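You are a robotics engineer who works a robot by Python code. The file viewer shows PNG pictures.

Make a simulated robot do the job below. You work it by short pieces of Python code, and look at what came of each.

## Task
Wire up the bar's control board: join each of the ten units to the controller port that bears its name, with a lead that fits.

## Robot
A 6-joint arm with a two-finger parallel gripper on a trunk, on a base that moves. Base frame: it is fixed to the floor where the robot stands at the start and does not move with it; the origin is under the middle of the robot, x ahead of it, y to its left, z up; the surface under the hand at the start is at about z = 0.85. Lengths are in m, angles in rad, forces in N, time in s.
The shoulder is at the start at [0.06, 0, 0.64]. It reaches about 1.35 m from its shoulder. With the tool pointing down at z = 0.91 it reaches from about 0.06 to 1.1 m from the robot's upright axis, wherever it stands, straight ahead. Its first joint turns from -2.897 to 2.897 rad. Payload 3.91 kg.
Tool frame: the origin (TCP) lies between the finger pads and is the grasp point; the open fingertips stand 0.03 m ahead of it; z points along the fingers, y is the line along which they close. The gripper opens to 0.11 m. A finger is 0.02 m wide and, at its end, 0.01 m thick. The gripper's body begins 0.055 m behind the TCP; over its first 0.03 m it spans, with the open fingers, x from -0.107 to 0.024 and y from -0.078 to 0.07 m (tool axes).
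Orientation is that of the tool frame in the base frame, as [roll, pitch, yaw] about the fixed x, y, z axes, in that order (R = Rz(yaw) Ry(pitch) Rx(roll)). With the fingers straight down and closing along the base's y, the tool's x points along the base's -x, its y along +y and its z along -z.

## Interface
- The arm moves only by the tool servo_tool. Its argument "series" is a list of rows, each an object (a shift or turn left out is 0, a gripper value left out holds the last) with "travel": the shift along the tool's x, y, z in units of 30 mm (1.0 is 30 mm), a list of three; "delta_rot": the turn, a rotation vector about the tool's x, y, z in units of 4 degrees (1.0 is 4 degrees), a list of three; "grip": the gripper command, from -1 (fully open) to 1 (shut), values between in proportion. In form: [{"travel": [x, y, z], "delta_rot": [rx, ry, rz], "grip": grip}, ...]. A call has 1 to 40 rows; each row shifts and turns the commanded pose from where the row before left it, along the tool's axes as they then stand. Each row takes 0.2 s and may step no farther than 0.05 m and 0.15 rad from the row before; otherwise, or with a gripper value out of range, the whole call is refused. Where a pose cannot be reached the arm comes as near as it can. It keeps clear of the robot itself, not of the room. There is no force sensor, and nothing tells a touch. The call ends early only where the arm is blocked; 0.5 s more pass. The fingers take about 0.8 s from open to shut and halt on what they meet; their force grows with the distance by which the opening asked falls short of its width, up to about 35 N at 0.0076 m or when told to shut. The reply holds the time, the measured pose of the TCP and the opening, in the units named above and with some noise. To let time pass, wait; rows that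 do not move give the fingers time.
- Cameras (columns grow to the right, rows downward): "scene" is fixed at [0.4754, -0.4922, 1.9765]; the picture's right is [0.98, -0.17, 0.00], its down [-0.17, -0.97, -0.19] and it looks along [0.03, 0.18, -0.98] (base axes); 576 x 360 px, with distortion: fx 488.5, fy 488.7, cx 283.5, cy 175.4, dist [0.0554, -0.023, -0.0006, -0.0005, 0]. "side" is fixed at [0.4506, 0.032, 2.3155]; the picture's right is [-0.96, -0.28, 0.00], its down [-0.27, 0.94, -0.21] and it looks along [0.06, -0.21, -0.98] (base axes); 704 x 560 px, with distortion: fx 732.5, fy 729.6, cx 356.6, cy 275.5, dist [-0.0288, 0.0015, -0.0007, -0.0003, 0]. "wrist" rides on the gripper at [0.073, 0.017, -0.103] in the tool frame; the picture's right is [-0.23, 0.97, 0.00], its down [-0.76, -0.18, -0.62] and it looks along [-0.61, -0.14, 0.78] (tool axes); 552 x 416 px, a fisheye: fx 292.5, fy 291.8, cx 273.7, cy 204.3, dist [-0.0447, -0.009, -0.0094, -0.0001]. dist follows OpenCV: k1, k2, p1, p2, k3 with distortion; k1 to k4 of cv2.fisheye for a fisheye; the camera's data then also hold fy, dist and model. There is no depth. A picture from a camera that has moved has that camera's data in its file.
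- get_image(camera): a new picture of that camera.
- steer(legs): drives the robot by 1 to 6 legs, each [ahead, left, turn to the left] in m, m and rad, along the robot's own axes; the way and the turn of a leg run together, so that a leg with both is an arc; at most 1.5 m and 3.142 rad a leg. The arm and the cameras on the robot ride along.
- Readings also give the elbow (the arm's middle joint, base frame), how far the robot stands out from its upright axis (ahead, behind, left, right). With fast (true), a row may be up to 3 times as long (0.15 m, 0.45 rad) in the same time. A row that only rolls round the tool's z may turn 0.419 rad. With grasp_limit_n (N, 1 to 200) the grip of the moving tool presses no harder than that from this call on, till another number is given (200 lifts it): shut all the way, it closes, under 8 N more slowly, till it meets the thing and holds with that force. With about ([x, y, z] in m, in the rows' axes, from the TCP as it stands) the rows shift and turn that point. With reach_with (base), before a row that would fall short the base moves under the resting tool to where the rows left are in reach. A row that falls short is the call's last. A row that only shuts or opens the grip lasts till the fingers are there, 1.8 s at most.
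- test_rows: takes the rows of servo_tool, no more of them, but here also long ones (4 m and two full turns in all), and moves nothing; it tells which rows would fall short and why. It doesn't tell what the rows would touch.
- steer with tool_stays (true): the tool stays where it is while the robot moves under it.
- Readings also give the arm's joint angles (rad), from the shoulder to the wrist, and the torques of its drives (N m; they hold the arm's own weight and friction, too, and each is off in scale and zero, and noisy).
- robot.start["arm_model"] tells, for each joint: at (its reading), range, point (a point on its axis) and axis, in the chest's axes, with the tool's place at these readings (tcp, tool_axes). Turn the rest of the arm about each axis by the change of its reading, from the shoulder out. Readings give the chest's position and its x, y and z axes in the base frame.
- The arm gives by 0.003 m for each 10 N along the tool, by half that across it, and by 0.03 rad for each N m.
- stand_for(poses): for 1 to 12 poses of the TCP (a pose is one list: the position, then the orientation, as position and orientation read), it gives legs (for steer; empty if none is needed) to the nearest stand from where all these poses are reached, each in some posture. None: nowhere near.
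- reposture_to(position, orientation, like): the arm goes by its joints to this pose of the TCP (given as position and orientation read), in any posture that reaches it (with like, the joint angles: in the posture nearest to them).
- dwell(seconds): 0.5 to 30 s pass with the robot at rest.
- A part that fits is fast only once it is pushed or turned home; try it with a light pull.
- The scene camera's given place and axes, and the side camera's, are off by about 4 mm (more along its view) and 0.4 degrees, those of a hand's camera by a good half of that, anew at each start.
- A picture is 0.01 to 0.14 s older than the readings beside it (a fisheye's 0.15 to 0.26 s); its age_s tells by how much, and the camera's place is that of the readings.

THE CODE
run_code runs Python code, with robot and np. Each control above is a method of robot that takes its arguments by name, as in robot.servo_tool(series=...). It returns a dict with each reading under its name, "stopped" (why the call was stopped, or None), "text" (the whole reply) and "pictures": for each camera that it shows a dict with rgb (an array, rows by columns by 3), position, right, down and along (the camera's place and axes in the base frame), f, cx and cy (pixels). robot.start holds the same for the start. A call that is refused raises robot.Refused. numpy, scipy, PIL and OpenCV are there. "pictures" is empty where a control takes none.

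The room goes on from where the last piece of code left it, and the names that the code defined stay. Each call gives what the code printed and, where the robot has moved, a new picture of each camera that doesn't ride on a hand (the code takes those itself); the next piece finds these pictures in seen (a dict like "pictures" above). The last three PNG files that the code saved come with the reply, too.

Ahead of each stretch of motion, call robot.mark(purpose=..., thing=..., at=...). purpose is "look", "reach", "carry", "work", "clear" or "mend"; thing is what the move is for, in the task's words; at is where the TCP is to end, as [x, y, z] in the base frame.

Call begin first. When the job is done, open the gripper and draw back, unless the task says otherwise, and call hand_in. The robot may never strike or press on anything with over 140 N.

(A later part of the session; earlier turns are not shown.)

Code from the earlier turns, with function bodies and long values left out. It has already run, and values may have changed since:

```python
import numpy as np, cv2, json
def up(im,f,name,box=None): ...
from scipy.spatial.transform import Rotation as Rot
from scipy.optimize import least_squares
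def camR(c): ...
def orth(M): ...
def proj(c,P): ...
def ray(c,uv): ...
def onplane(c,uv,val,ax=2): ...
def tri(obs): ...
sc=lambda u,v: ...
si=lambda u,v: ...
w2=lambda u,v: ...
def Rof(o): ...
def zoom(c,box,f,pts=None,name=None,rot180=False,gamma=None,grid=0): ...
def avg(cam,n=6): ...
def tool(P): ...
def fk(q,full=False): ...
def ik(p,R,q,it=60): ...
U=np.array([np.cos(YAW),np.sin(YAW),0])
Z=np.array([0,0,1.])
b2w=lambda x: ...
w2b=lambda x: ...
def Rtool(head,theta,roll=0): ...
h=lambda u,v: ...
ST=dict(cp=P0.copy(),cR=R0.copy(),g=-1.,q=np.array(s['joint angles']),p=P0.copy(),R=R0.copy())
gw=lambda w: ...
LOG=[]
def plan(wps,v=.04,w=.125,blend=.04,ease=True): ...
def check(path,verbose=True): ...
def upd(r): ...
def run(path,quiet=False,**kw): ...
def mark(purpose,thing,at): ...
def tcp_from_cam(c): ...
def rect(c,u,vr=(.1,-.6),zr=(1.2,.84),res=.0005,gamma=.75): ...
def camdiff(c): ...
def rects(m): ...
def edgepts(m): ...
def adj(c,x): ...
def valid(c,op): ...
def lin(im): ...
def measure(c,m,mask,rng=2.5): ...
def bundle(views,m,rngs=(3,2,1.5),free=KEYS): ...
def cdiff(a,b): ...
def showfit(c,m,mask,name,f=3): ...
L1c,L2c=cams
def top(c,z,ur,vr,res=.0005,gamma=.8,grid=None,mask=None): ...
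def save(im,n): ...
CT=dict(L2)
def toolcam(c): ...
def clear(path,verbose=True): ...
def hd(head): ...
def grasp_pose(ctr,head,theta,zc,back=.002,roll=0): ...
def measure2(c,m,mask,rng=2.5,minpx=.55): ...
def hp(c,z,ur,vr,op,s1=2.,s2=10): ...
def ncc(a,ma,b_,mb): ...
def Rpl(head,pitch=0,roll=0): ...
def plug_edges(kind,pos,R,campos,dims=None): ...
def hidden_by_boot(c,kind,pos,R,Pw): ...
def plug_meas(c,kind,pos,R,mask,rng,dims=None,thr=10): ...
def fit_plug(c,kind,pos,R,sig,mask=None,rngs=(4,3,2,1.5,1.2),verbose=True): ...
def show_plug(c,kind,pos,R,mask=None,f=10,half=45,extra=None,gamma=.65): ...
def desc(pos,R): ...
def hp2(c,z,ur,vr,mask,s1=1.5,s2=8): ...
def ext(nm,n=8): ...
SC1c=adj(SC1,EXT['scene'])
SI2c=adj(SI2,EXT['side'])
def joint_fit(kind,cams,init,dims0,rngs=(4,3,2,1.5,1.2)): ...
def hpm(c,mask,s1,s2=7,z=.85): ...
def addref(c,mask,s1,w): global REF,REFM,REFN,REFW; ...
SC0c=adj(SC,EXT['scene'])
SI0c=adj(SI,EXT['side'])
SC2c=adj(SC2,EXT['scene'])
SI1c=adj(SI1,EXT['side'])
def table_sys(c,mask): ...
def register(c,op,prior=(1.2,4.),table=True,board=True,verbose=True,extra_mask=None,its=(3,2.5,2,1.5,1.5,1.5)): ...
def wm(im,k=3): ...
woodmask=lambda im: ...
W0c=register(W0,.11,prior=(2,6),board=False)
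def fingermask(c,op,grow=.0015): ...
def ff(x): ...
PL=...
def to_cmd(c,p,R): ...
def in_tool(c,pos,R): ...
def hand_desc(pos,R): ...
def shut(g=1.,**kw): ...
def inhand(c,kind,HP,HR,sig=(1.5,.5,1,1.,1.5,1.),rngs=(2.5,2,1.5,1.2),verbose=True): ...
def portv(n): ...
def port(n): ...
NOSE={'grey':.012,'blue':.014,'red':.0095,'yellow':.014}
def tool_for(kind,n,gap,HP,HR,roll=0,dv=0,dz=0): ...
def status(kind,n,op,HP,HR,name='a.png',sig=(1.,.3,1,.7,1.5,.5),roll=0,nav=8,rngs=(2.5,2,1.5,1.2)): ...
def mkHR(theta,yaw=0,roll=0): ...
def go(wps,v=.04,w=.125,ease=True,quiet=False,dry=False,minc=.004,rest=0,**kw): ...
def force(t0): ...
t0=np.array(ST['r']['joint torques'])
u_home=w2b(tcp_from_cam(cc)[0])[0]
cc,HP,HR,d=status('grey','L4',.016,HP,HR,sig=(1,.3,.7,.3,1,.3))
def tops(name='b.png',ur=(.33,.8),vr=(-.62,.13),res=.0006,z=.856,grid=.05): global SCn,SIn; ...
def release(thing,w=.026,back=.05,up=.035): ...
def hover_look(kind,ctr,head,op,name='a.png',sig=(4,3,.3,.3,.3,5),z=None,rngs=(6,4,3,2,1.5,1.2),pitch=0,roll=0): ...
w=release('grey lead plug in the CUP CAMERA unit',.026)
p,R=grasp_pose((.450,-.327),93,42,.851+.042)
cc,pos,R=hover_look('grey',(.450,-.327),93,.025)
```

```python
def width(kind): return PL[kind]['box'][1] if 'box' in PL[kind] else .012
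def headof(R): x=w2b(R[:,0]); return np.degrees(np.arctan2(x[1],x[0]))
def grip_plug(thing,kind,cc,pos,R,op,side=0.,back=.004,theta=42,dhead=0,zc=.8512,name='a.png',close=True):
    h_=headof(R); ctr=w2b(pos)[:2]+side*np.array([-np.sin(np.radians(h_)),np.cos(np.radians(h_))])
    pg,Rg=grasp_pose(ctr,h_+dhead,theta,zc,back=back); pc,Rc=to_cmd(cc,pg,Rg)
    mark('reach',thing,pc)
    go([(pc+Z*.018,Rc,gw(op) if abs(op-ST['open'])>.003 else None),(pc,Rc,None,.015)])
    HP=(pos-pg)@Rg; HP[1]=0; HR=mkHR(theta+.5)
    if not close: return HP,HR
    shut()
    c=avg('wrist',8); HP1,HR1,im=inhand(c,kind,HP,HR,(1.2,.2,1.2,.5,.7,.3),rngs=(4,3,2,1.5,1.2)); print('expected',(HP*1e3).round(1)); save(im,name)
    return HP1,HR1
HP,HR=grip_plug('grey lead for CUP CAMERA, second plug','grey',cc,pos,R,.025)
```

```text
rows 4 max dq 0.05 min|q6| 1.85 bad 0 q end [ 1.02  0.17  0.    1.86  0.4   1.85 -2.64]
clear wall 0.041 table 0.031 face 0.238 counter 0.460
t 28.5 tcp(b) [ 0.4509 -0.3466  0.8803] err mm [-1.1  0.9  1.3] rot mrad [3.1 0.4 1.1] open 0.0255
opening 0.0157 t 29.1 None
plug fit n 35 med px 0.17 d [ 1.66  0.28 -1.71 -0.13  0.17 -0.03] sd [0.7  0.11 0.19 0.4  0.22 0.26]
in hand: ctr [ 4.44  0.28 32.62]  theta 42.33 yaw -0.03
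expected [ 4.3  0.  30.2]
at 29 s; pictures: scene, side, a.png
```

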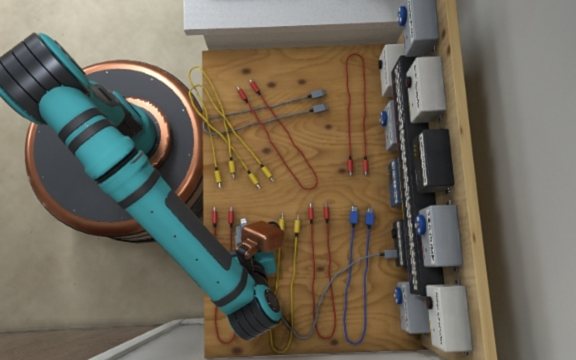

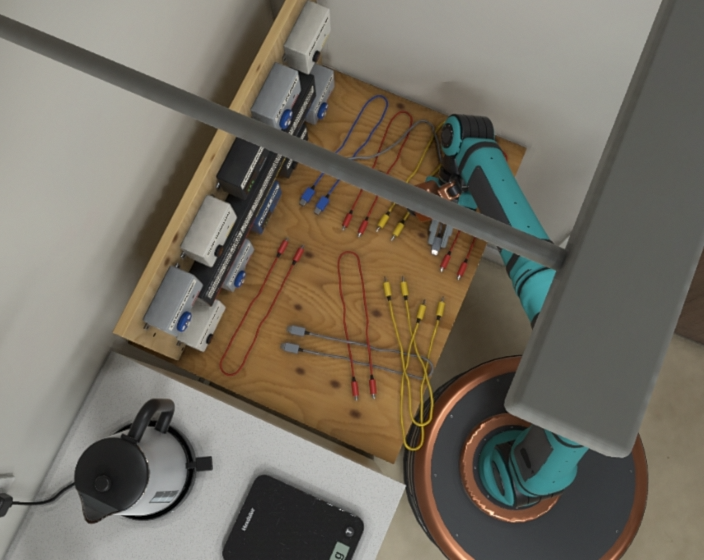

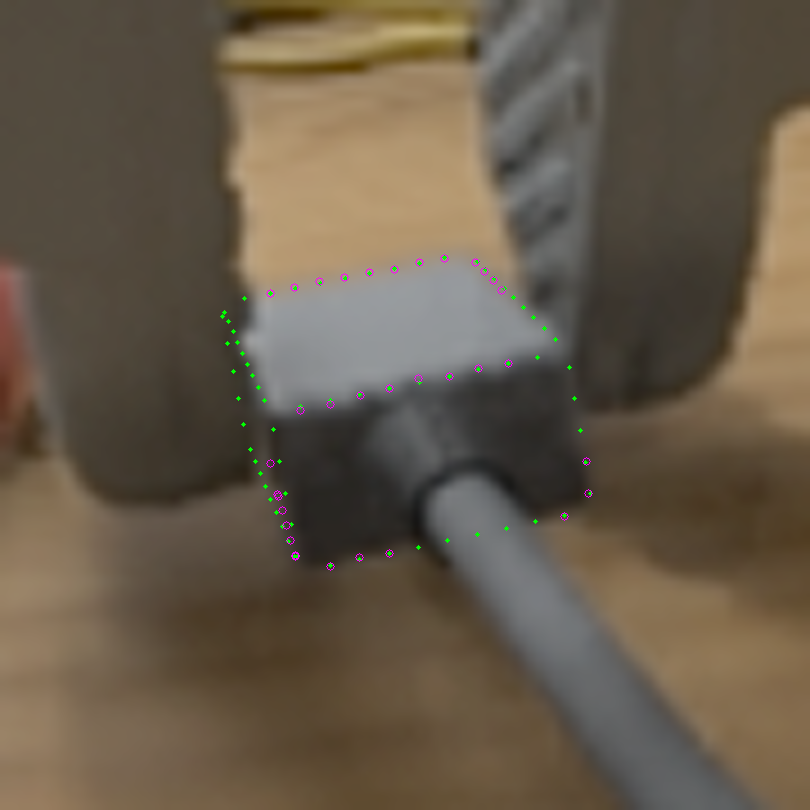

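```python
NOSE['grey']=.011
BIAS=w2b(np.zeros(3))+[-.0012,-.0004,.0008]
def carry(thing,kind,n,HP,HR,via,gap=.006,roll=0,lift=.07,pre=(.05,0,.02),dry=False):
    p1,R1=tool_for(kind,n,gap,HP,HR,roll); p1=p1-b2w(BIAS)
    if not dry: mark('carry',thing,p1)
    p0,Rs=ST['cp'].copy(),ST['cR'].copy()
    return go([(p0+Z*lift,Rs,None)]+via+[(p1+b2w([-pre[0],pre[1],pre[2]]),R1,None),(p1-U*.02,R1,None,.025),(p1,R1,None,.012)],rest=2,dry=dry)
HP0,HR0=HP.copy(),HR.copy()
carry('grey lead plug to the CUP CAMERA port','grey','C9',HP,HR,[(b2w([.57,-.385,1.03]),Rtool(45,42),None)],pre=(.06,0,.01))
cc,HP,HR,d=status('grey','C9',.016,HP0,HR0,sig=(.4,.2,.7,.4,.7,.3))
```

```text
rows 23 max dq 0.13 min|q6| 0.79 bad 0 q end [ 0.8   0.12  0.    1.66  0.7   0.79 -1.02]
clear wall 0.027 table 0.042 face 0.036 counter 0.460
t 30.0 tcp(b) [ 0.4514 -0.3486  0.904 ] err mm [-279.7   51.4 -115.5] rot mrad [   4.2   -0.5 1722.8] open 0.0157
reg edges 77 med 0.026  dp [-0.52  0.   -0.56] dr [0.8 2.8 1.9] sd [0.96 1.49 1.05 2.02 3.11 3.99]
plug fit n 35 med px 0.18 d [-0.19  0.15  0.11 -0.05 -0.3  -0.17] sd [0.35 0.07 0.11 0.35 0.23 0.25]
in hand: ctr [ 4.48  0.42 32.41]  theta 42.64 yaw -0.20
tip - port mm [-338.51   97.78 -116.49] | uvz [ 0.4473 -0.327   0.8782] head 98.7 pitch 0.7 roll 0.2
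cam-implied - cmd [-279.91   52.27 -116.22] [   9.1   -0.4 1726.3] cam in measured tool [ 0.0732  0.0165 -0.1017]
at 30 s; pictures: scene, side, a.png
```

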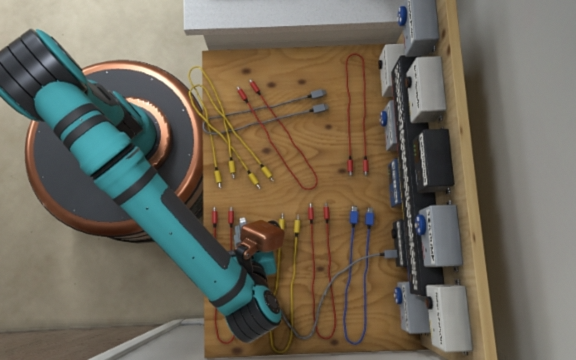

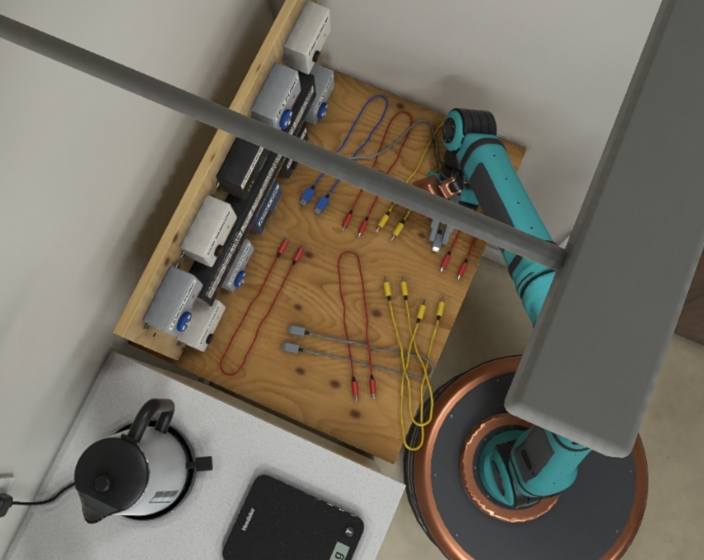

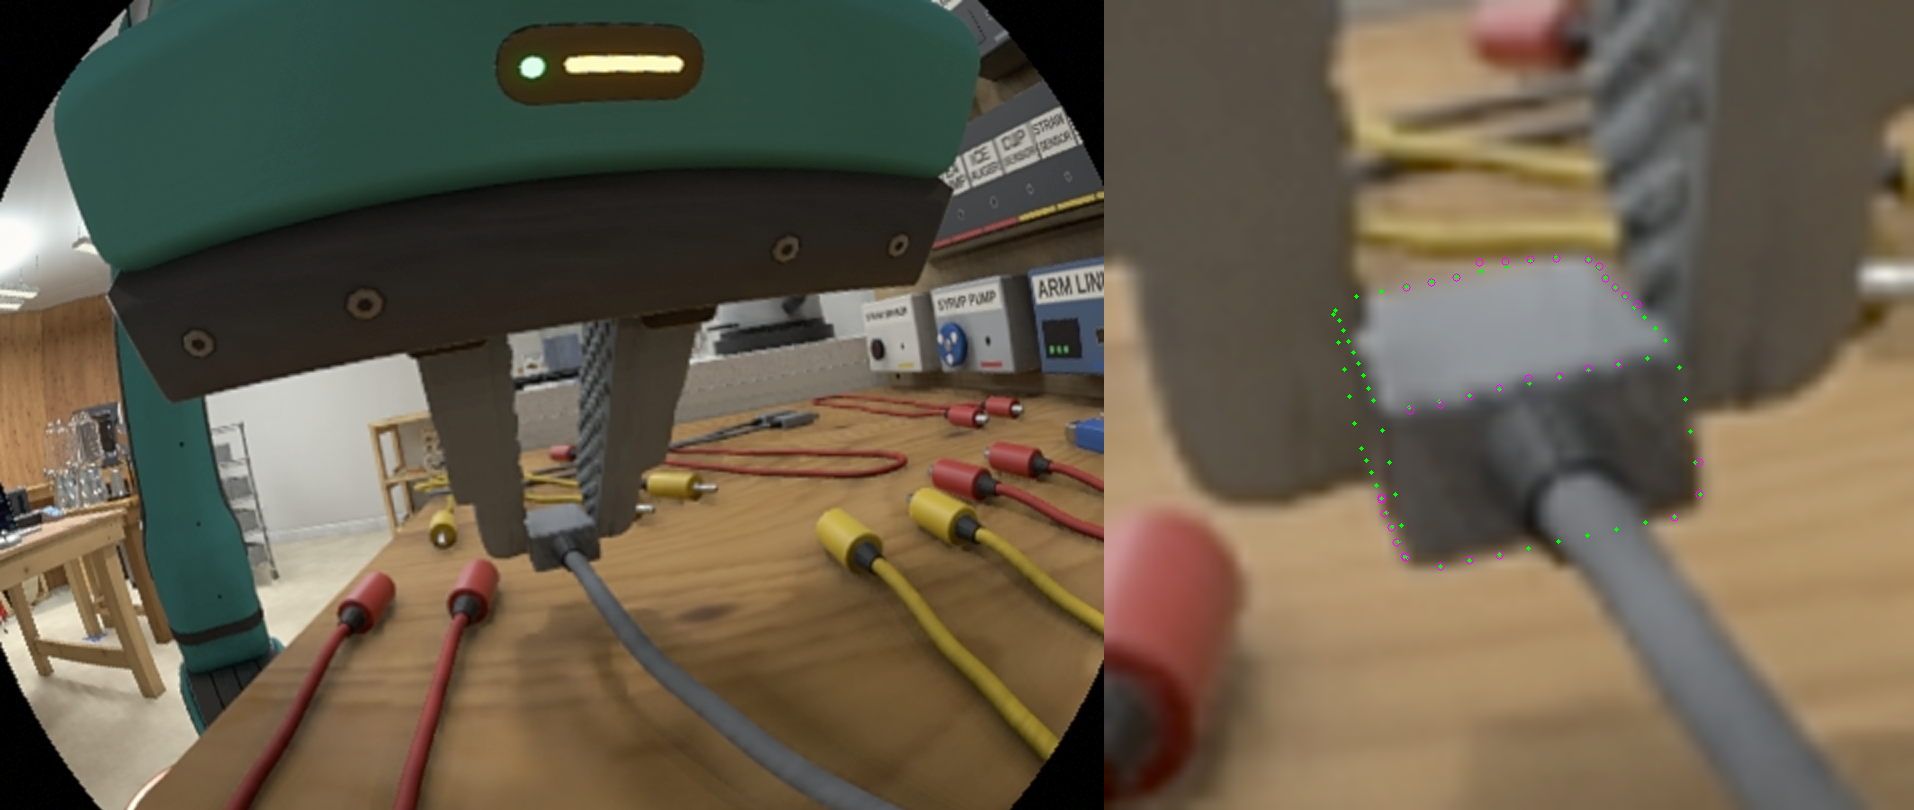

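```python
print(ST['r']['text']); print(ST['r'].keys()); print(w2b(LOG[-2][0]), w2b(LOG[-1][0]))
```

```text
t: 30.0
position: [0.3992, -0.4073, 0.904]
orientation: [3.135, 0.835, -1.561]
opening: 0.0157
joint angles: [1.023, 0.147, 0.0, 1.834, 0.405, 1.894, -2.627]
joint torques: [1.2, -32.93, -0.14, -16.11, 0.62, 0.95, 0.13]
elbow: [0.131, -0.1112, 1.2219]
out of reach, approached as far as the arm can: row 2 (row 2: the arm would meet the robot's body; short by 0.019 m and 0.0 rad)
joints allow a turn about the tool's z of: [5.236, 0.0]
robot x, y, heading: [0.0011, 0.0001, 0.002]
stands out: [0.493, 0.305, 0.305, 0.628]
chest position: [0.0613, -0.0008, 0.6384]
chest axes: [[1.0, 0.0, -0.0024], [0.0, 1.0, 0.0023], [0.0024, -0.0023, 1.0]]
dict_keys(['stopped', 'text', 't', 'position', 'orientation', 'opening', 'joint angles', 'joint torques', 'elbow', 'out of reach, approached as far as the arm can', "joints allow a turn about the tool's z of", 'robot x, y, heading', 'stands out', 'chest position', 'chest axes', 'pictures'])
[ 0.4521 -0.3475  0.879 ] [ 0.7311 -0.4     1.0195]
at 30 s; pictures: none, as the robot has not moved
```

```python
def resync():
    c=robot.get_image(camera='wrist')['pictures']['wrist']; pt,Rt=tcp_from_cam(c)
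    ST['cp']=(pt+ST['p'])/2; ST['cR']=Rot.from_matrix([Rt,ST['R']]).mean().as_matrix()
def rows_of(path,cp,cR):
    rows=[]
    for p,R,g in path:
        rows.append(dict(travel=[float(x) for x in cR.T@(p-cp)/.03],delta_rot=[float(x) for x in Rot.from_matrix(cR.T@R).as_rotvec()/np.radians(4)],grip=float(g)));cp,cR=p,R
    return rows
class Short(Exception): pass
def run(path,quiet=False,**kw):
    assert len(path)<=40
    r=robot.servo_tool(series=rows_of(path,ST['cp'],ST['cR']),**kw); upd(r); ST['cp'],ST['cR'],ST['g']=path[-1]
    LOG.append((ST['cp'],ST['cR'],ST['p'],ST['R'],ST['q'],r['joint torques']))
    if r['stopped'] or 'out of reach' in r['text']:
        print(r['text']); resync(); raise Short()
    if not quiet: print('t',r['t'],'tcp(b)',w2b(ST['p']),'err mm',(w2b(ST['p']-ST['cp'])*1e3).round(1),'rot mrad',(w2b(Rot.from_matrix(ST['R']@ST['cR'].T).as_rotvec())*1e3).round(1),'open',r['opening'])
    return r
resync()
p1,R1=tool_for('grey','C9',.006,HP0,HR0); p1=p1-b2w(BIAS)
wps=[(ST['cp']+Z*.035+U*.01,Rtool(84,42),None),(b2w([.57,-.385,1.03]),Rtool(45,42),None),(p1+b2w([-.06,0,.01]),R1,None),(p1-U*.02,R1,None,.025),(p1,R1,None,.012)]
path=plan(wps); check(path); t=robot.test_rows(series=rows_of(path,ST['cp'],ST['cR'])); print(t)
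path=plan([(ST['cp']+Z*.1,None)]); t=robot.test_rows(series=rows_of(path,ST['cp'],ST['cR'])); print(t)
```

```text
rows 19 max dq 0.13 min|q6| 0.79 bad 0 q end [ 0.8   0.12  0.    1.66  0.7   0.79 -1.02]
{'stopped': None, 'text': 'every row is in reach', 'every row is in reach': '', 'pictures': {}}
{'stopped': None, 'text': "would fall short: row 1, 2, 3, 4, 5 (row 1: the arm would meet the robot's body; short by 0.009 m and 0.0 rad; no clear posture reaches the last pose from here; it does with the base -0.071 m ahead and -0.071 to the left; it does with the tool turned by [0.0, -0.175, -0.192] rad about the base axes; with reach_with the robot looks for a place from which the rows are in reach)", 'would fall short': "row 1, 2, 3, 4, 5 (row 1: the arm would meet the robot's body; short by 0.009 m and 0.0 rad; no clear posture reaches the last pose from here; it does with the base -0.071 m ahead and -0.071 to the left; it does with the tool turned by [0.0, -0.175, -0.192] rad about the base axes; with reach_with the robot looks for a place from which the rows are in reach)", 'pictures': {}}
at 30 s; pictures: scene, side
```

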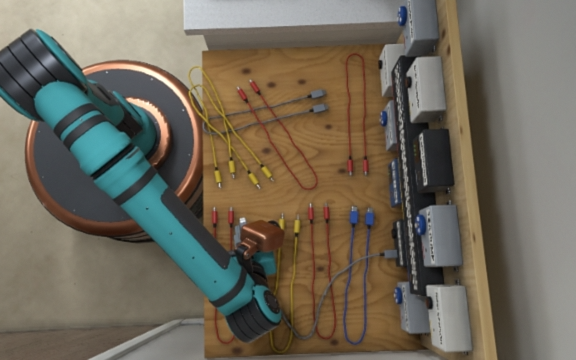

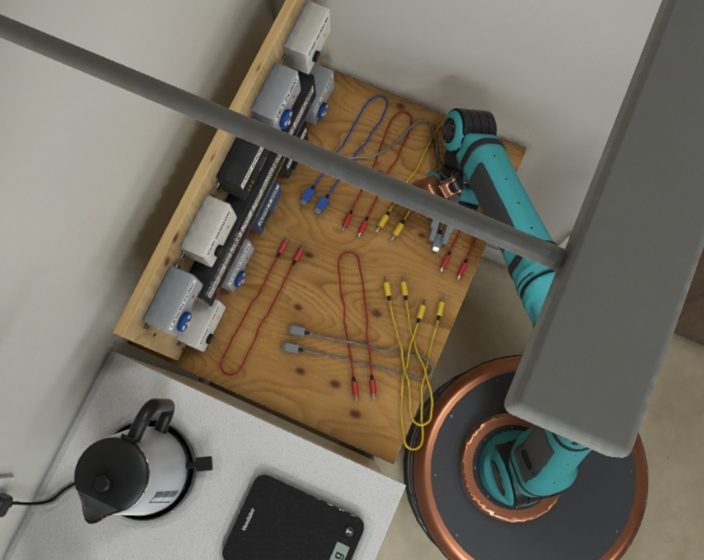

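```python
def go(wps,v=.04,w=.125,ease=True,quiet=False,dry=False,minc=.004,rest=0,**kw):
    path=plan(wps,v,w,ease=ease); path+= [path[-1]]*rest; mx,m6,bad=check(path,not quiet); cl=clear(path,not quiet)
    t=robot.test_rows(series=rows_of(path,ST['cp'],ST['cR']))['text']
    if dry: print(t); return
    assert 'every row is in reach' in t,t
    assert bad==0 and mx<.45 and cl.min()>minc,(mx,m6,bad,cl)
    return run(path,quiet,**kw)
mark('carry','grey lead plug to the CUP CAMERA port',p1)
go(wps,rest=2)
cc,HP,HR,d=status('grey','C9',.016,HP0,HR0,sig=(.4,.2,.7,.4,.7,.3))
```

```text
rows 21 max dq 0.13 min|q6| 0.79 bad 0 q end [ 0.8   0.12  0.    1.66  0.7   0.79 -1.02]
clear wall 0.033 table 0.060 face 0.036 counter 0.463
t 34.3 tcp(b) [ 0.731  -0.3983  1.0199] err mm [-0.1  1.7  0.4] rot mrad [-1.9 -0.1 -0.8] open 0.0157
reg edges 422 med 0.057  dp [-1.54 -0.53 -0.53] dr [ 1.2 -1.9  1. ] sd [0.06 0.1  0.12 0.23 0.63 0.46]
plug fit n 22 med px 0.16 d [-0.08  0.18 -0.12  0.05 -0.46 -0.16] sd [0.37 0.1  0.11 0.38 0.28 0.26]
in hand: ctr [ 4.58  0.45 32.65]  theta 42.80 yaw -0.19
tip - port mm [-6.36  2.83 -1.26] | uvz [ 0.7506 -0.3971  0.9935] head -0.2 pitch 0.6 roll -0.1
cam-implied - cmd [-1.56  2.44 -0.67] [-3.  -3.  -0.9] cam in measured tool [ 0.075   0.0177 -0.1031]
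at 34 s; pictures: scene, side, a.png
```

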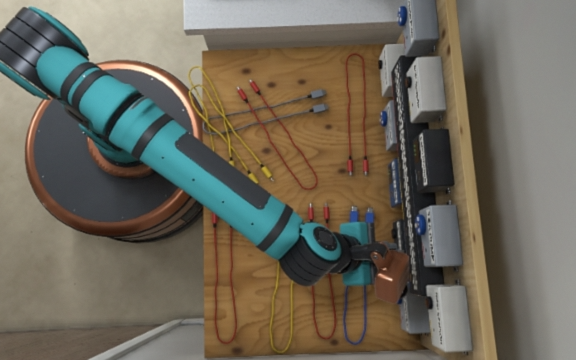

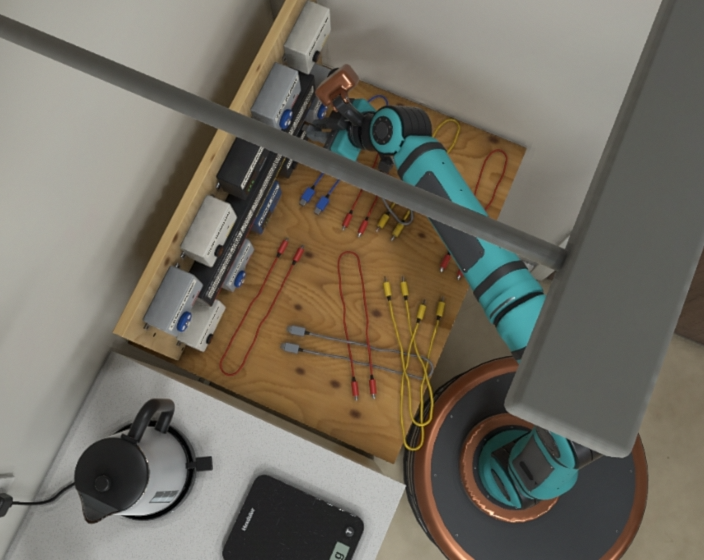

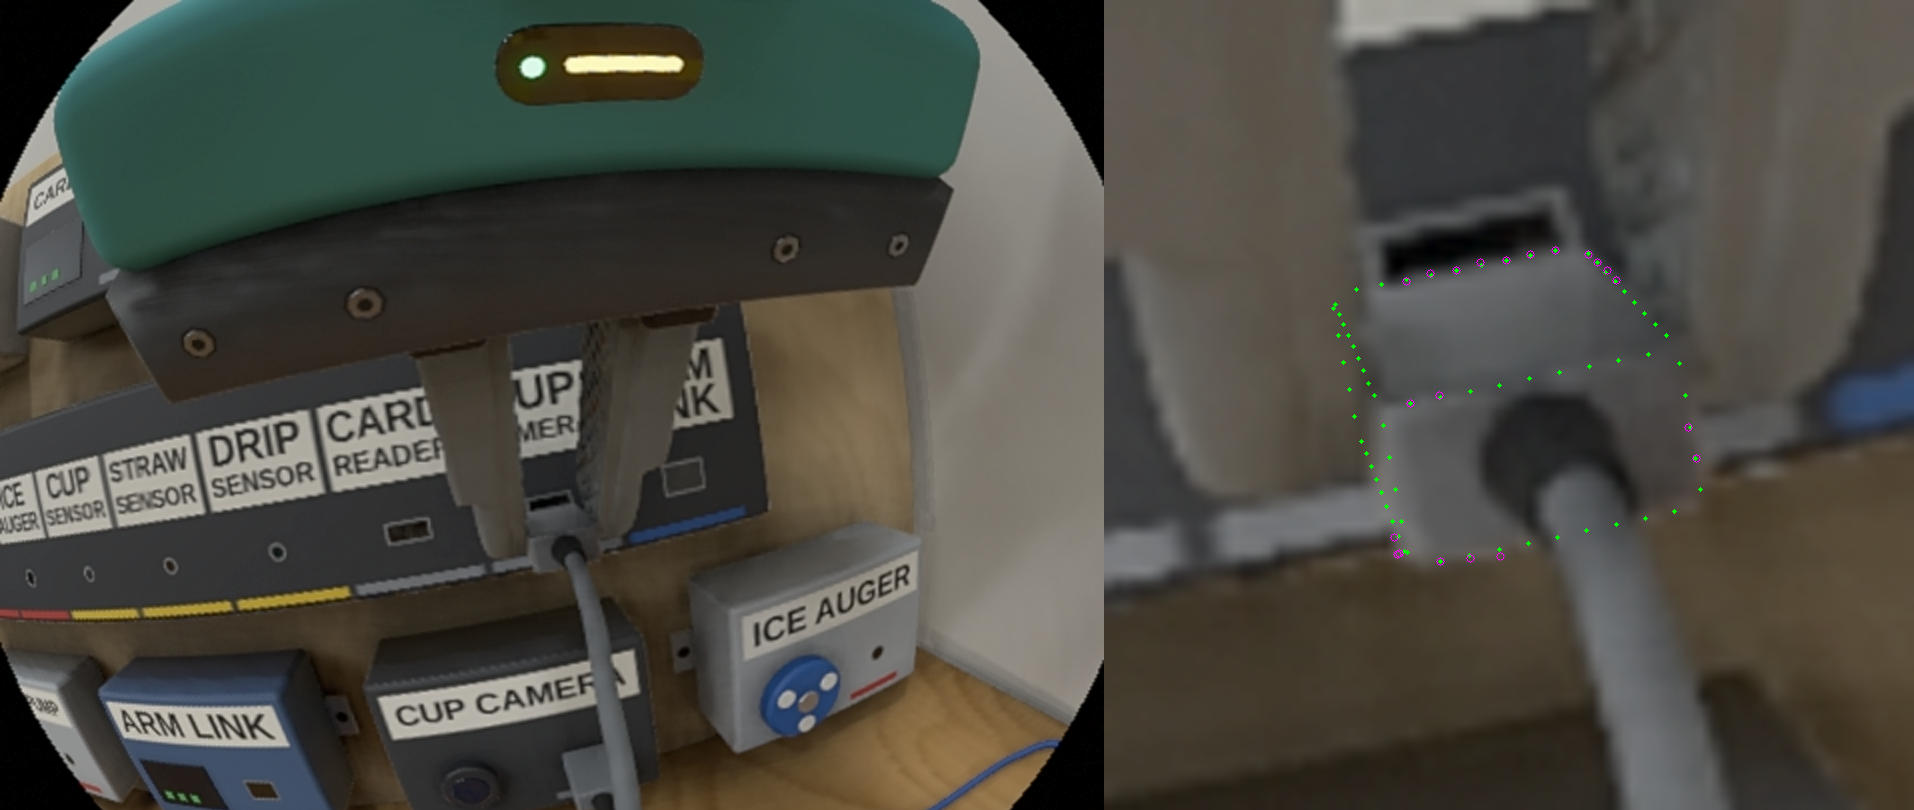

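```python
def lineup(thing,kind,n,cc,HP,HR,gap=.0015,roll=0,dv=0,dz=0):
    p1,R1=tool_for(kind,n,gap,HP,HR,roll,dv,dz); pc,Rc=to_cmd(cc,p1,R1); mark('work',thing,pc+U*(gap+NOSE[kind]))
    go([(pc,Rc,None,.005)],rest=2,quiet=True)
def push(thing,kind,n,cc,HP,HR,d,over=.0075,roll=0,name='a.png',fix=True):
    "from the measured pose: line up at the mouth and push home in one go"
    global t0,PUSH
    t0=np.array(ST['r']['joint torques']); gap=min(.001,-d[0]*1e-3)
    p1,R1=tool_for(kind,n,gap,HP,HR,roll); pc,Rc=to_cmd(cc,p1,R1)
    if not fix: pc,Rc=ST['cp']+U*((pc-ST['cp'])@U),ST['cR']
    pe=pc+U*(gap+NOSE[kind]+over); mark('work',thing,pe-U*over)
    off=(tcp_from_cam(cc)[0]-ST['cp'])@U
    go([(pc,Rc,None,.004),(pe,Rc,None,.005)],rest=1,minc=-.003)
    c2,HP2,HR2,d2=status(kind,n,width(kind),HP,HR,name=name,sig=(.4,.2,.7,.4,.7,.3))
    lag=off-(tcp_from_cam(c2)[0]-ST['cp'])@U; PUSH=dict(lag=lag,u=tcp_from_cam(c2)[0]@U)
    print('body front to face mm %.1f  lag mm %.1f'%(NOSE[kind]*1e3-d2[0],lag*1e3),'force',force(t0)[0])
    return c2,HP2,HR2,d2
lineup('grey lead plug into the CUP CAMERA port','grey','C9',cc,HP,HR,.002)
cc,HP,HR,d=status('grey','C9',.016,HP0,HR0,sig=(.4,.2,.7,.4,.7,.3))
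if np.abs(d[1:]).max()<.7: c2,HP2,HR2,d2=push('grey lead plug into the CUP CAMERA port','grey','C9',cc,HP,HR,d,name='b.png')
```

```text
reg edges 421 med 0.058  dp [-0.75 -0.26 -2.01] dr [ 0.9 -2.5 -0.7] sd [0.06 0.1  0.11 0.23 0.59 0.44]
plug fit n 27 med px 0.19 d [-0.2   0.07 -0.35  0.06 -1.26 -0.06] sd [0.37 0.09 0.12 0.36 0.28 0.26]
in hand: ctr [ 4.83  0.35 32.71]  theta 43.60 yaw -0.09
tip - port mm [-2.74 -0.84 -0.43] | uvz [ 0.7543 -0.4008  0.9942] head -0.1 pitch 0.8 roll 0.0
cam-implied - cmd [-2.2   1.82 -1.26] [-2.8 -3.7 -4.6] cam in measured tool [ 0.0749  0.0166 -0.1015]
at 35 s; pictures: scene, side, a.png
```

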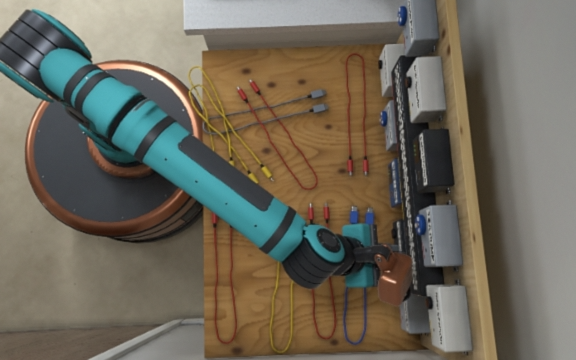

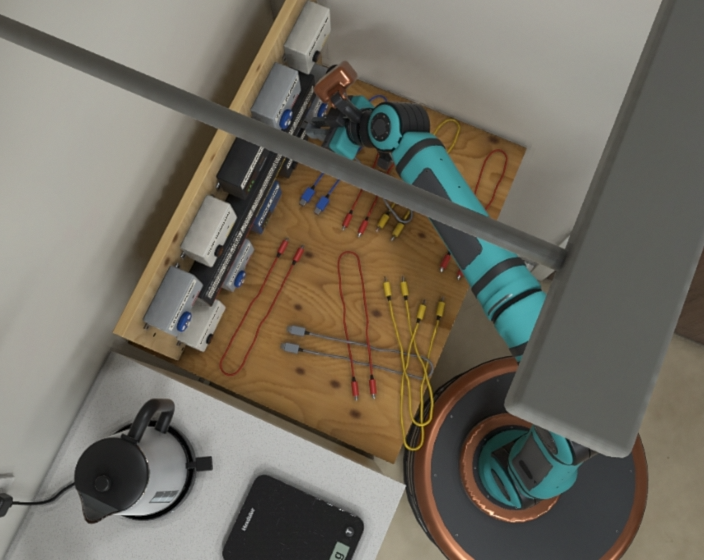

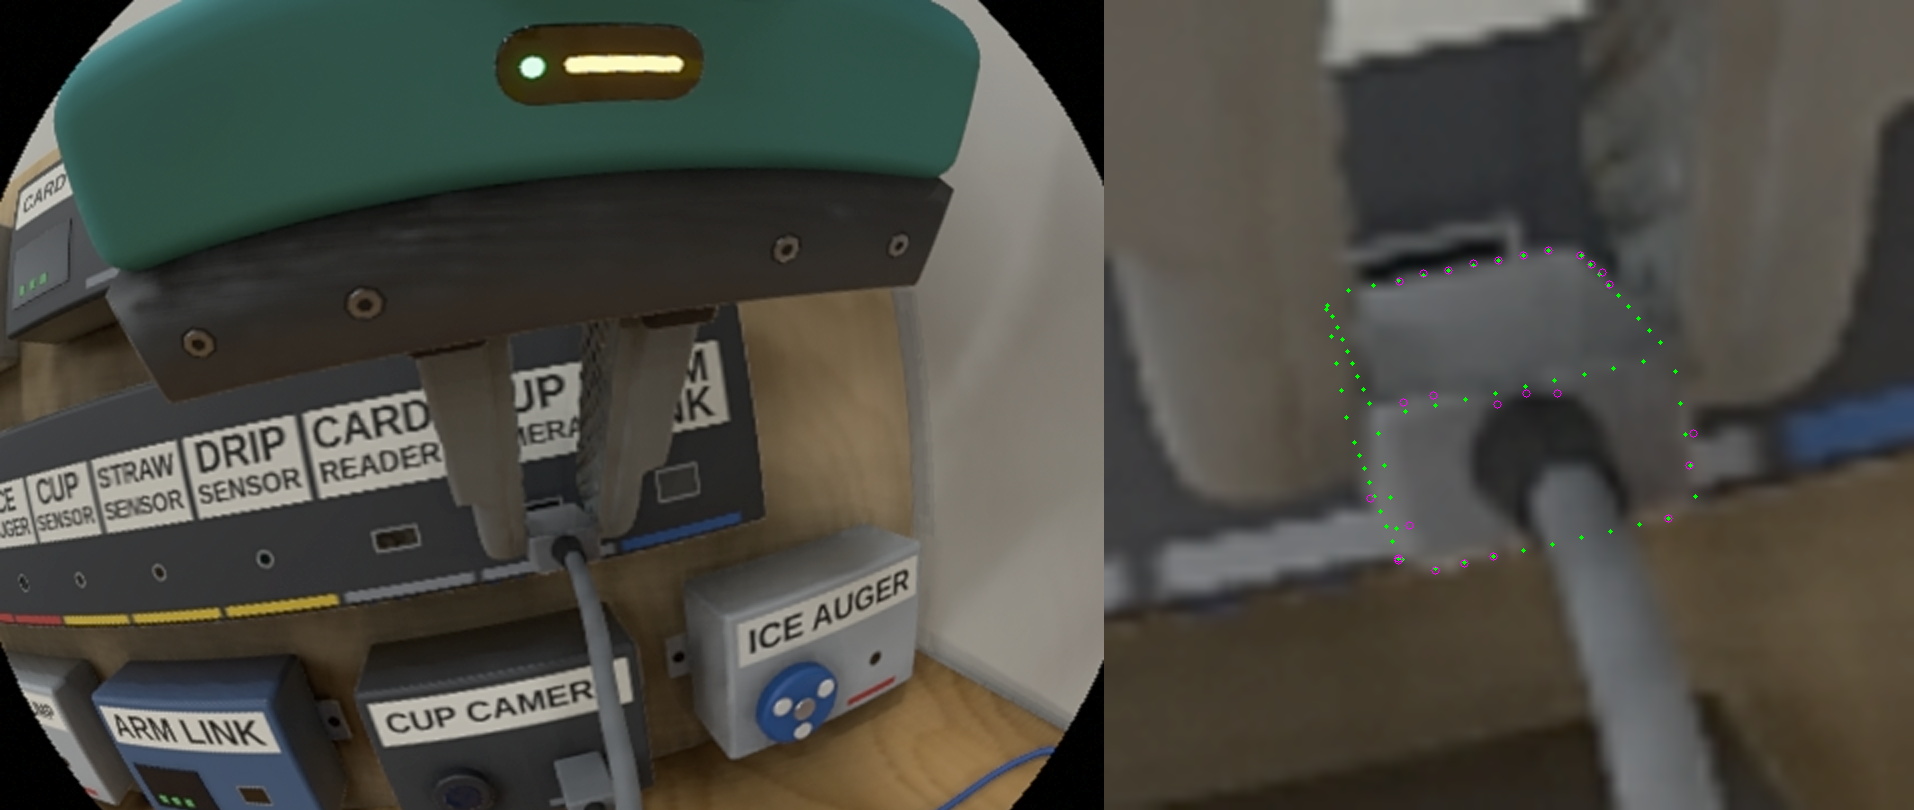

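```python
def push(thing,kind,n,cc,HP,HR,d,over=.0075,roll=0,name='a.png',gain=.8,dv=0,dz=0):
    "from the measured pose: line up at the mouth and push home in one go"
    global t0,PUSH
    t0=np.array(ST['r']['joint torques']); g0=-d[0]*1e-3; gap=max(min(.003,g0),g0-.004) if g0<.007 else .003
    p1,R1=tool_for(kind,n,gap,HP,HR,roll,dv,dz); pc,Rc=to_cmd(cc,p1,R1)
    dl=pc-ST['cp']; dl-=U*(dl@U); pc=pc-dl*(1-gain)
    pe=pc+U*(gap+NOSE[kind]+over); mark('work',thing,pe-U*over)
    off=(tcp_from_cam(cc)[0]-ST['cp'])@U
    go([(pc,Rc,None,.002),(pe,Rc,None,.005)],rest=1,minc=-.003)
    c2,HP2,HR2,d2=status(kind,n,width(kind),HP,HR,name=name,sig=(.4,.2,.7,.4,.7,.3))
    lag=off-(tcp_from_cam(c2)[0]-ST['cp'])@U; PUSH=dict(lag=lag,u=tcp_from_cam(c2)[0]@U)
    print('body front to face mm %.1f  lag mm %.1f'%(NOSE[kind]*1e3-d2[0],lag*1e3),'force',force(t0)[0])
    return c2,HP2,HR2,d2
c2,HP2,HR2,d2=push('grey lead plug into the CUP CAMERA port','grey','C9',cc,HP,HR,d,over=.007)
```

```text
rows 9 max dq 0.01 min|q6| 0.81 bad 0 q end [ 0.78  0.16  0.    1.59  0.65  0.81 -0.97]
clear wall 0.111 table 0.175 face 0.007 counter 0.470
t 37.3 tcp(b) [ 0.7484 -0.4014  1.0226] err mm [-8.5  1.   0.5] rot mrad [-3.8 16.2 -3.3] open 0.0157
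reg edges 429 med 0.054  dp [-0.93 -0.71 -1.45] dr [-1.5 -5.5 -0.5] sd [0.05 0.09 0.09 0.23 0.5  0.41]
plug fit n 27 med px 0.21 d [-0.16 -0.02 -0.19 -0.02 -0.81  0.02] sd [0.37 0.09 0.12 0.36 0.26 0.26]
in hand: ctr [ 5.07  0.33 32.72]  theta 44.41 yaw -0.07
tip - port mm [10.85 -0.28  0.42] | uvz [ 0.7679 -0.4003  0.9954] head 0.1 pitch -0.0 roll -0.1
cam-implied - cmd [-8.81  1.68 -0.15] [-4.  10.5 -3.6] cam in measured tool [ 0.0742  0.0177 -0.1024]
body front to face mm 0.1  lag mm 6.6 force [15.8 -0.9  2.9]
at 37 s; pictures: scene, side, a.png
```

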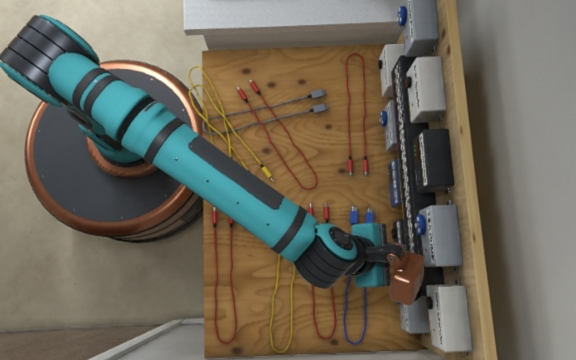

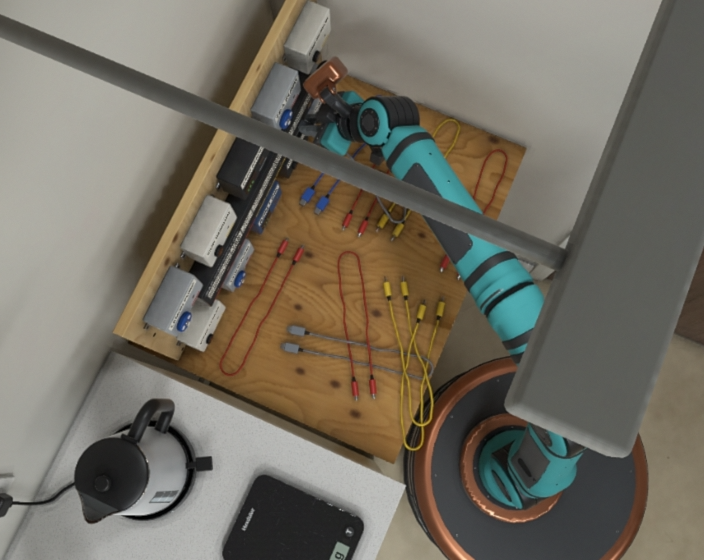

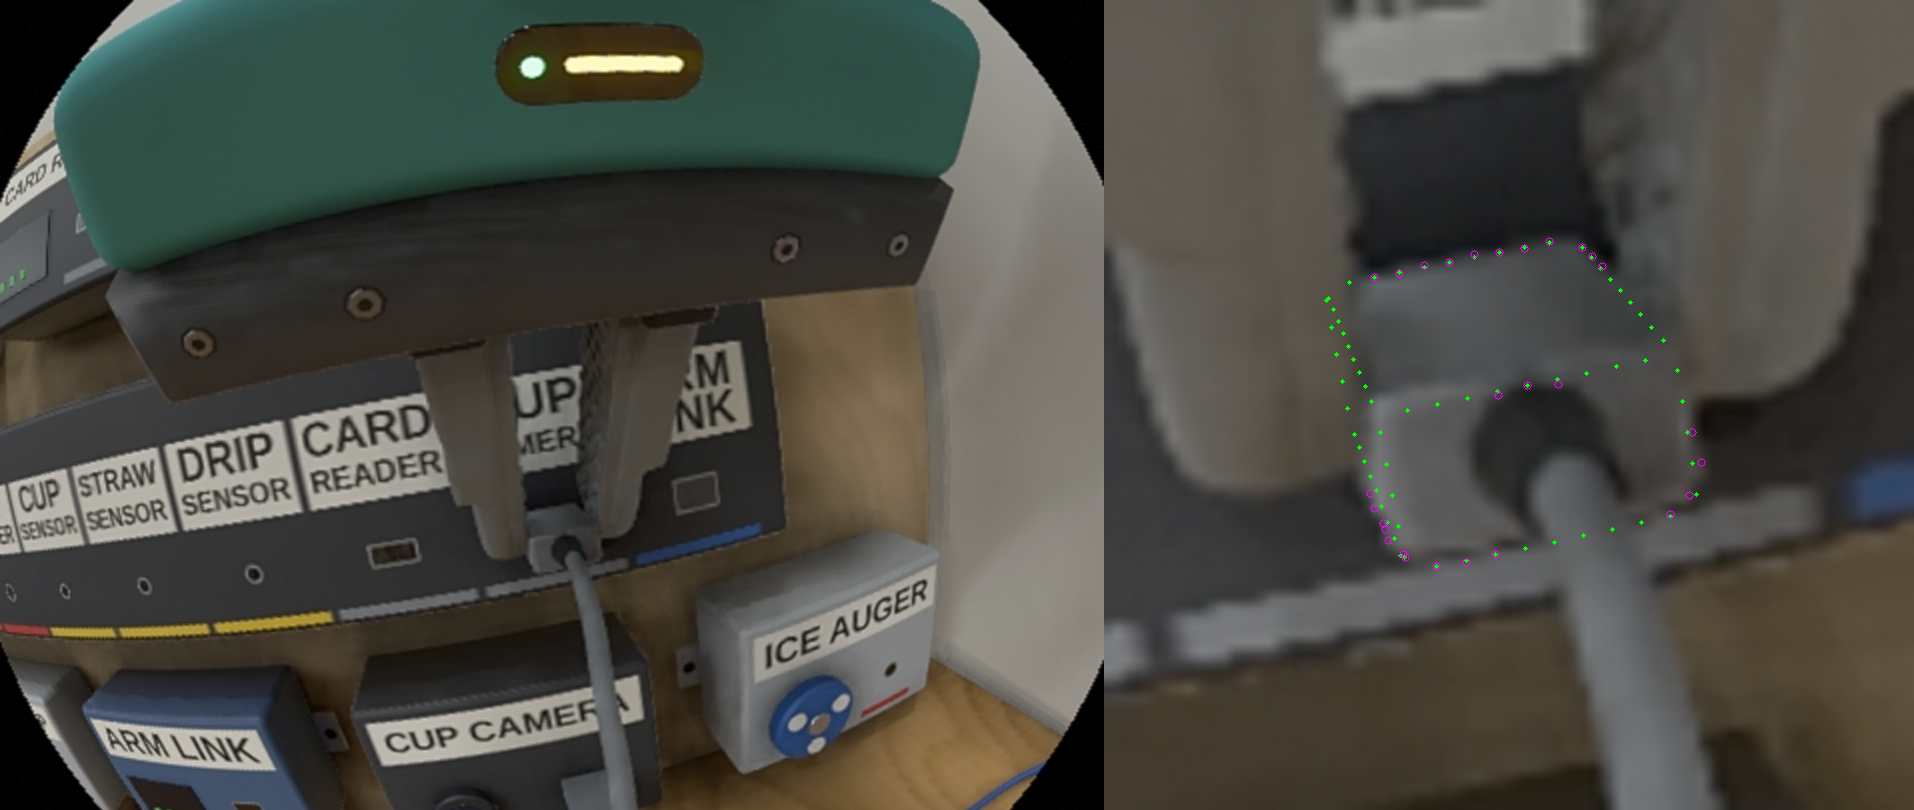

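```python
def tug(kind,extra=.002):
    go([(ST['cp']-U*(PUSH['lag']+extra),None,None,.006)],rest=1,quiet=True,minc=-.003)
    c=register(avg('wrist',6),width(kind),prior=(1.5,5),table=False,verbose=False)
    print('light pull: hand came back %.1f mm'%((PUSH['u']-tcp_from_cam(c)[0]@U)*1e3),'force',force(t0)[0])
    return c
tug('grey')
r3=lambda x,y:np.array([(1656-1-x+.5)/3-.5,(1248-1-y+.5)/3-.5])
for nm,a,b_ in(('black front',(262,603),(1378,427)),('black rear',(163,442),(1428,285)),('teal front',(195,405),(1420,262)),('teal wide',(82,180),(1470,80)),('screws',(298,515),(1347,368))):
    so=least_squares(lambda x:np.r_[proj(CT,[x[0],x[1],x[2]])[0]-r3(*a),proj(CT,[x[0],-x[1],x[2]])[0]-r3(*b_)],[.02,.055,-.06],x_scale=1e-3); print(nm,so.x,so.fun.round(1))
tops(ur=(.45,.8),vr=(-.62,-.1),res=.0005,grid=.02)
```

```text
light pull: hand came back 0.4 mm force [-5.6  2.1  1. ]
black front [ 0.023   0.0544 -0.0567] [ 0.   0.1 -0.  -0.1]
black rear [ 0.0202  0.0572 -0.0736] [ 0.1  0.3  0.1 -0.4]
teal front [ 0.023   0.0506 -0.0773] [ 0.4  1.   0.2 -1.4]
teal wide [ 0.0184  0.0571 -0.098 ] [ 0.6  0.9  0.6 -1.2]
screws [ 0.0209  0.0479 -0.0632] [ 0.   0.1 -0.  -0.1]
at 39 s; pictures: scene, side, b.png
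```

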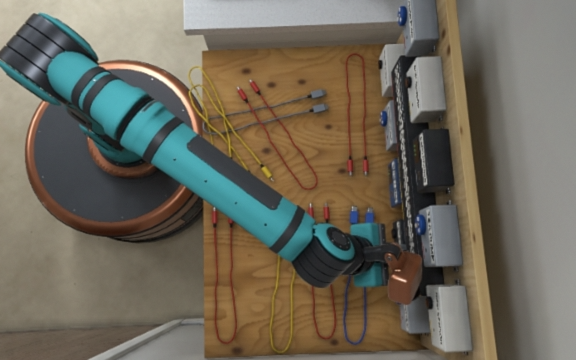

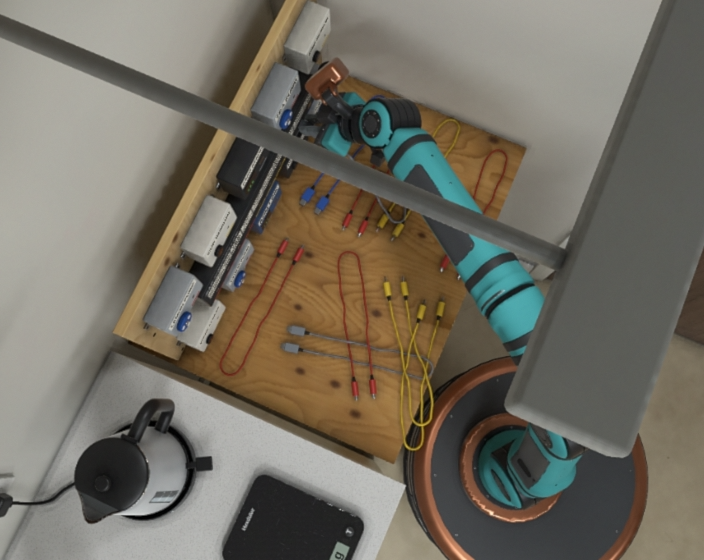

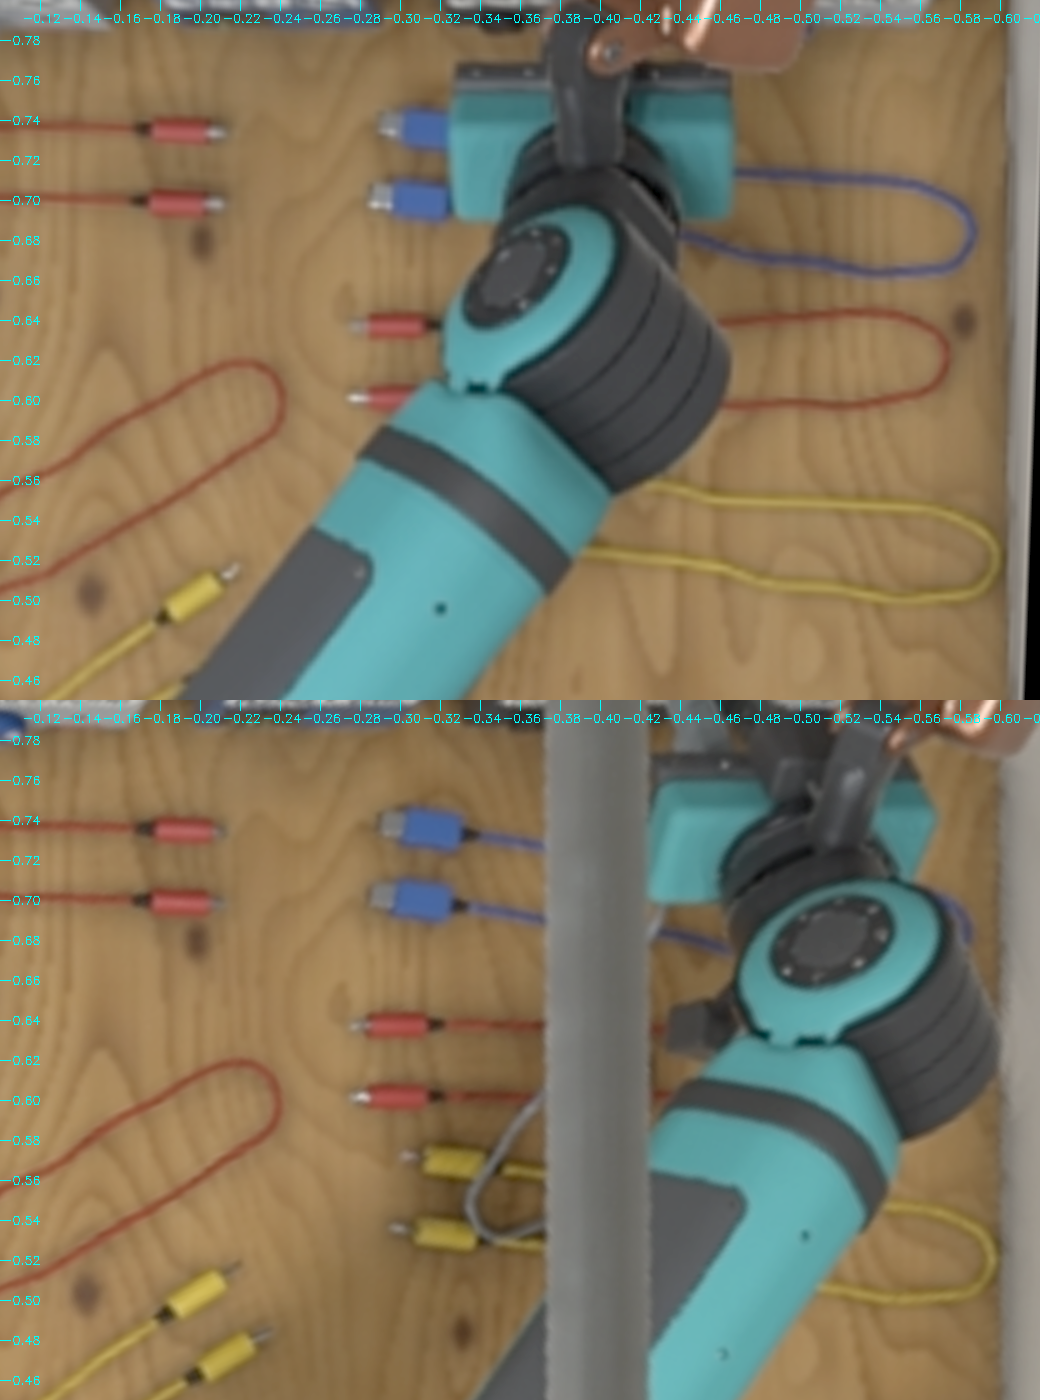

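```python
g=np.mgrid[-.135:-.03:.002,-.11:.03:.002,-.16:-.05:.002].reshape(3,-1).T
keep=np.ones(len(g),bool)
poses=[(SC0c,SI0c,*tcp_from_cam(W0c)),(SC1c,SI1c,*tcp_from_cam(L1c)),(SC2c,SI2c,*tcp_from_cam(L2c))]
ims=[]
for a,b_,p_,R_ in poses:
    for c in(a,b_):
        f=cv2.GaussianBlur(c['rgb'].astype(np.float32),(0,0),.6)+1; gr=f[...,1]/f[...,0]; br=f[...,2]/f[...,0]
        bg=((gr>.665)&(gr<.9)&(br<.5))|((gr<.45)&(f[...,0]>110))|((br>1.5)&(f[...,2]>f[...,1]*1.3))|((f.min(2)>135)&(np.ptp(f,axis=2)<25))
        uv=np.round(proj(c,p_+g@R_.T)).astype(int); H_,W_=bg.shape; ok=(uv[:,0]>=0)&(uv[:,0]<W_)&(uv[:,1]>=0)&(uv[:,1]<H_)
        k=np.ones(len(g),bool); k[ok]=~bg[uv[ok,1],uv[ok,0]]; keep&=k
        d=dict(c); im=c['rgb'].copy(); im[bg]=(im[bg]*.4+[0,0,150]).astype(np.uint8); d['rgb']=im; m_=proj(c,p_+R_@[-.08,-.04,-.1])[0].astype(int)
        ims.append(zoom(d,(m_[0]-50,m_[1]-50,m_[0]+50,m_[1]+50),5,gamma=.7))
save(np.vstack([np.hstack(ims[::2]),np.hstack(ims[1::2])]),'a.png')
from scipy.ndimage import binary_opening,label
K=keep.reshape(np.mgrid[-.135:-.03:.002,-.11:.03:.002,-.16:-.05:.002].shape[1:]); K=binary_opening(K,np.ones((4,4,4))); lb,n=label(K); K=lb==np.argmax(np.bincount(lb.ravel())[1:])+1
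Q=g[K.ravel()]; print(Q.min(0),Q.max(0))
for th in(40,42,45):
    t=np.radians(th); Qr=Q-[.004,0,.031]; fw=-Qr[:,0]*np.sin(t)+Qr[:,2]*np.cos(t); upw=-Qr[:,0]*np.cos(t)-Qr[:,2]*np.sin(t)
    print(th)
    for y0 in np.arange(-.1,.02,.015):
        m=(Q[:,1]>=y0)&(Q[:,1]<y0+.015)
        if m.any(): fr=m&(fw>fw[m].max()-.012); print('  y %.3f fwd max %.3f up %.3f..%.3f'%(y0,fw[m].max(),upw[fr].min(),upw[fr].max()))
```

```text
[-0.105 -0.082 -0.16 ] [-0.031  0.028 -0.052]
40
  y -0.085 fwd max -0.038 up 0.127..0.160
  y -0.070 fwd max -0.035 up 0.127..0.171
  y -0.055 fwd max -0.019 up 0.100..0.161
  y -0.040 fwd max -0.013 up 0.100..0.163
  y -0.025 fwd max -0.013 up 0.100..0.163
  y -0.010 fwd max -0.018 up 0.125..0.159
  y 0.005 fwd max -0.034 up 0.080..0.125
  y 0.020 fwd max -0.047 up 0.089..0.116
42
  y -0.085 fwd max -0.033 up 0.128..0.162
  y -0.070 fwd max -0.030 up 0.128..0.173
  y -0.055 fwd max -0.016 up 0.101..0.171
  y -0.040 fwd max -0.009 up 0.102..0.165
  y -0.025 fwd max -0.009 up 0.102..0.165
  y -0.010 fwd max -0.012 up 0.128..0.160
  y 0.005 fwd max -0.030 up 0.082..0.135
  y 0.020 fwd max -0.044 up 0.091..0.118
45
  y -0.085 fwd max -0.025 up 0.130..0.164
  y -0.070 fwd max -0.023 up 0.130..0.177
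  y -0.055 fwd max -0.010 up 0.102..0.175
  y -0.040 fwd max -0.003 up 0.103..0.168
  y -0.025 fwd max -0.003 up 0.103..0.168
  y -0.010 fwd max -0.004 up 0.130..0.161
  y 0.005 fwd max -0.025 up 0.083..0.143
  y 0.020 fwd max -0.038 up 0.093..0.122
at 39 s; pictures: a.png
```

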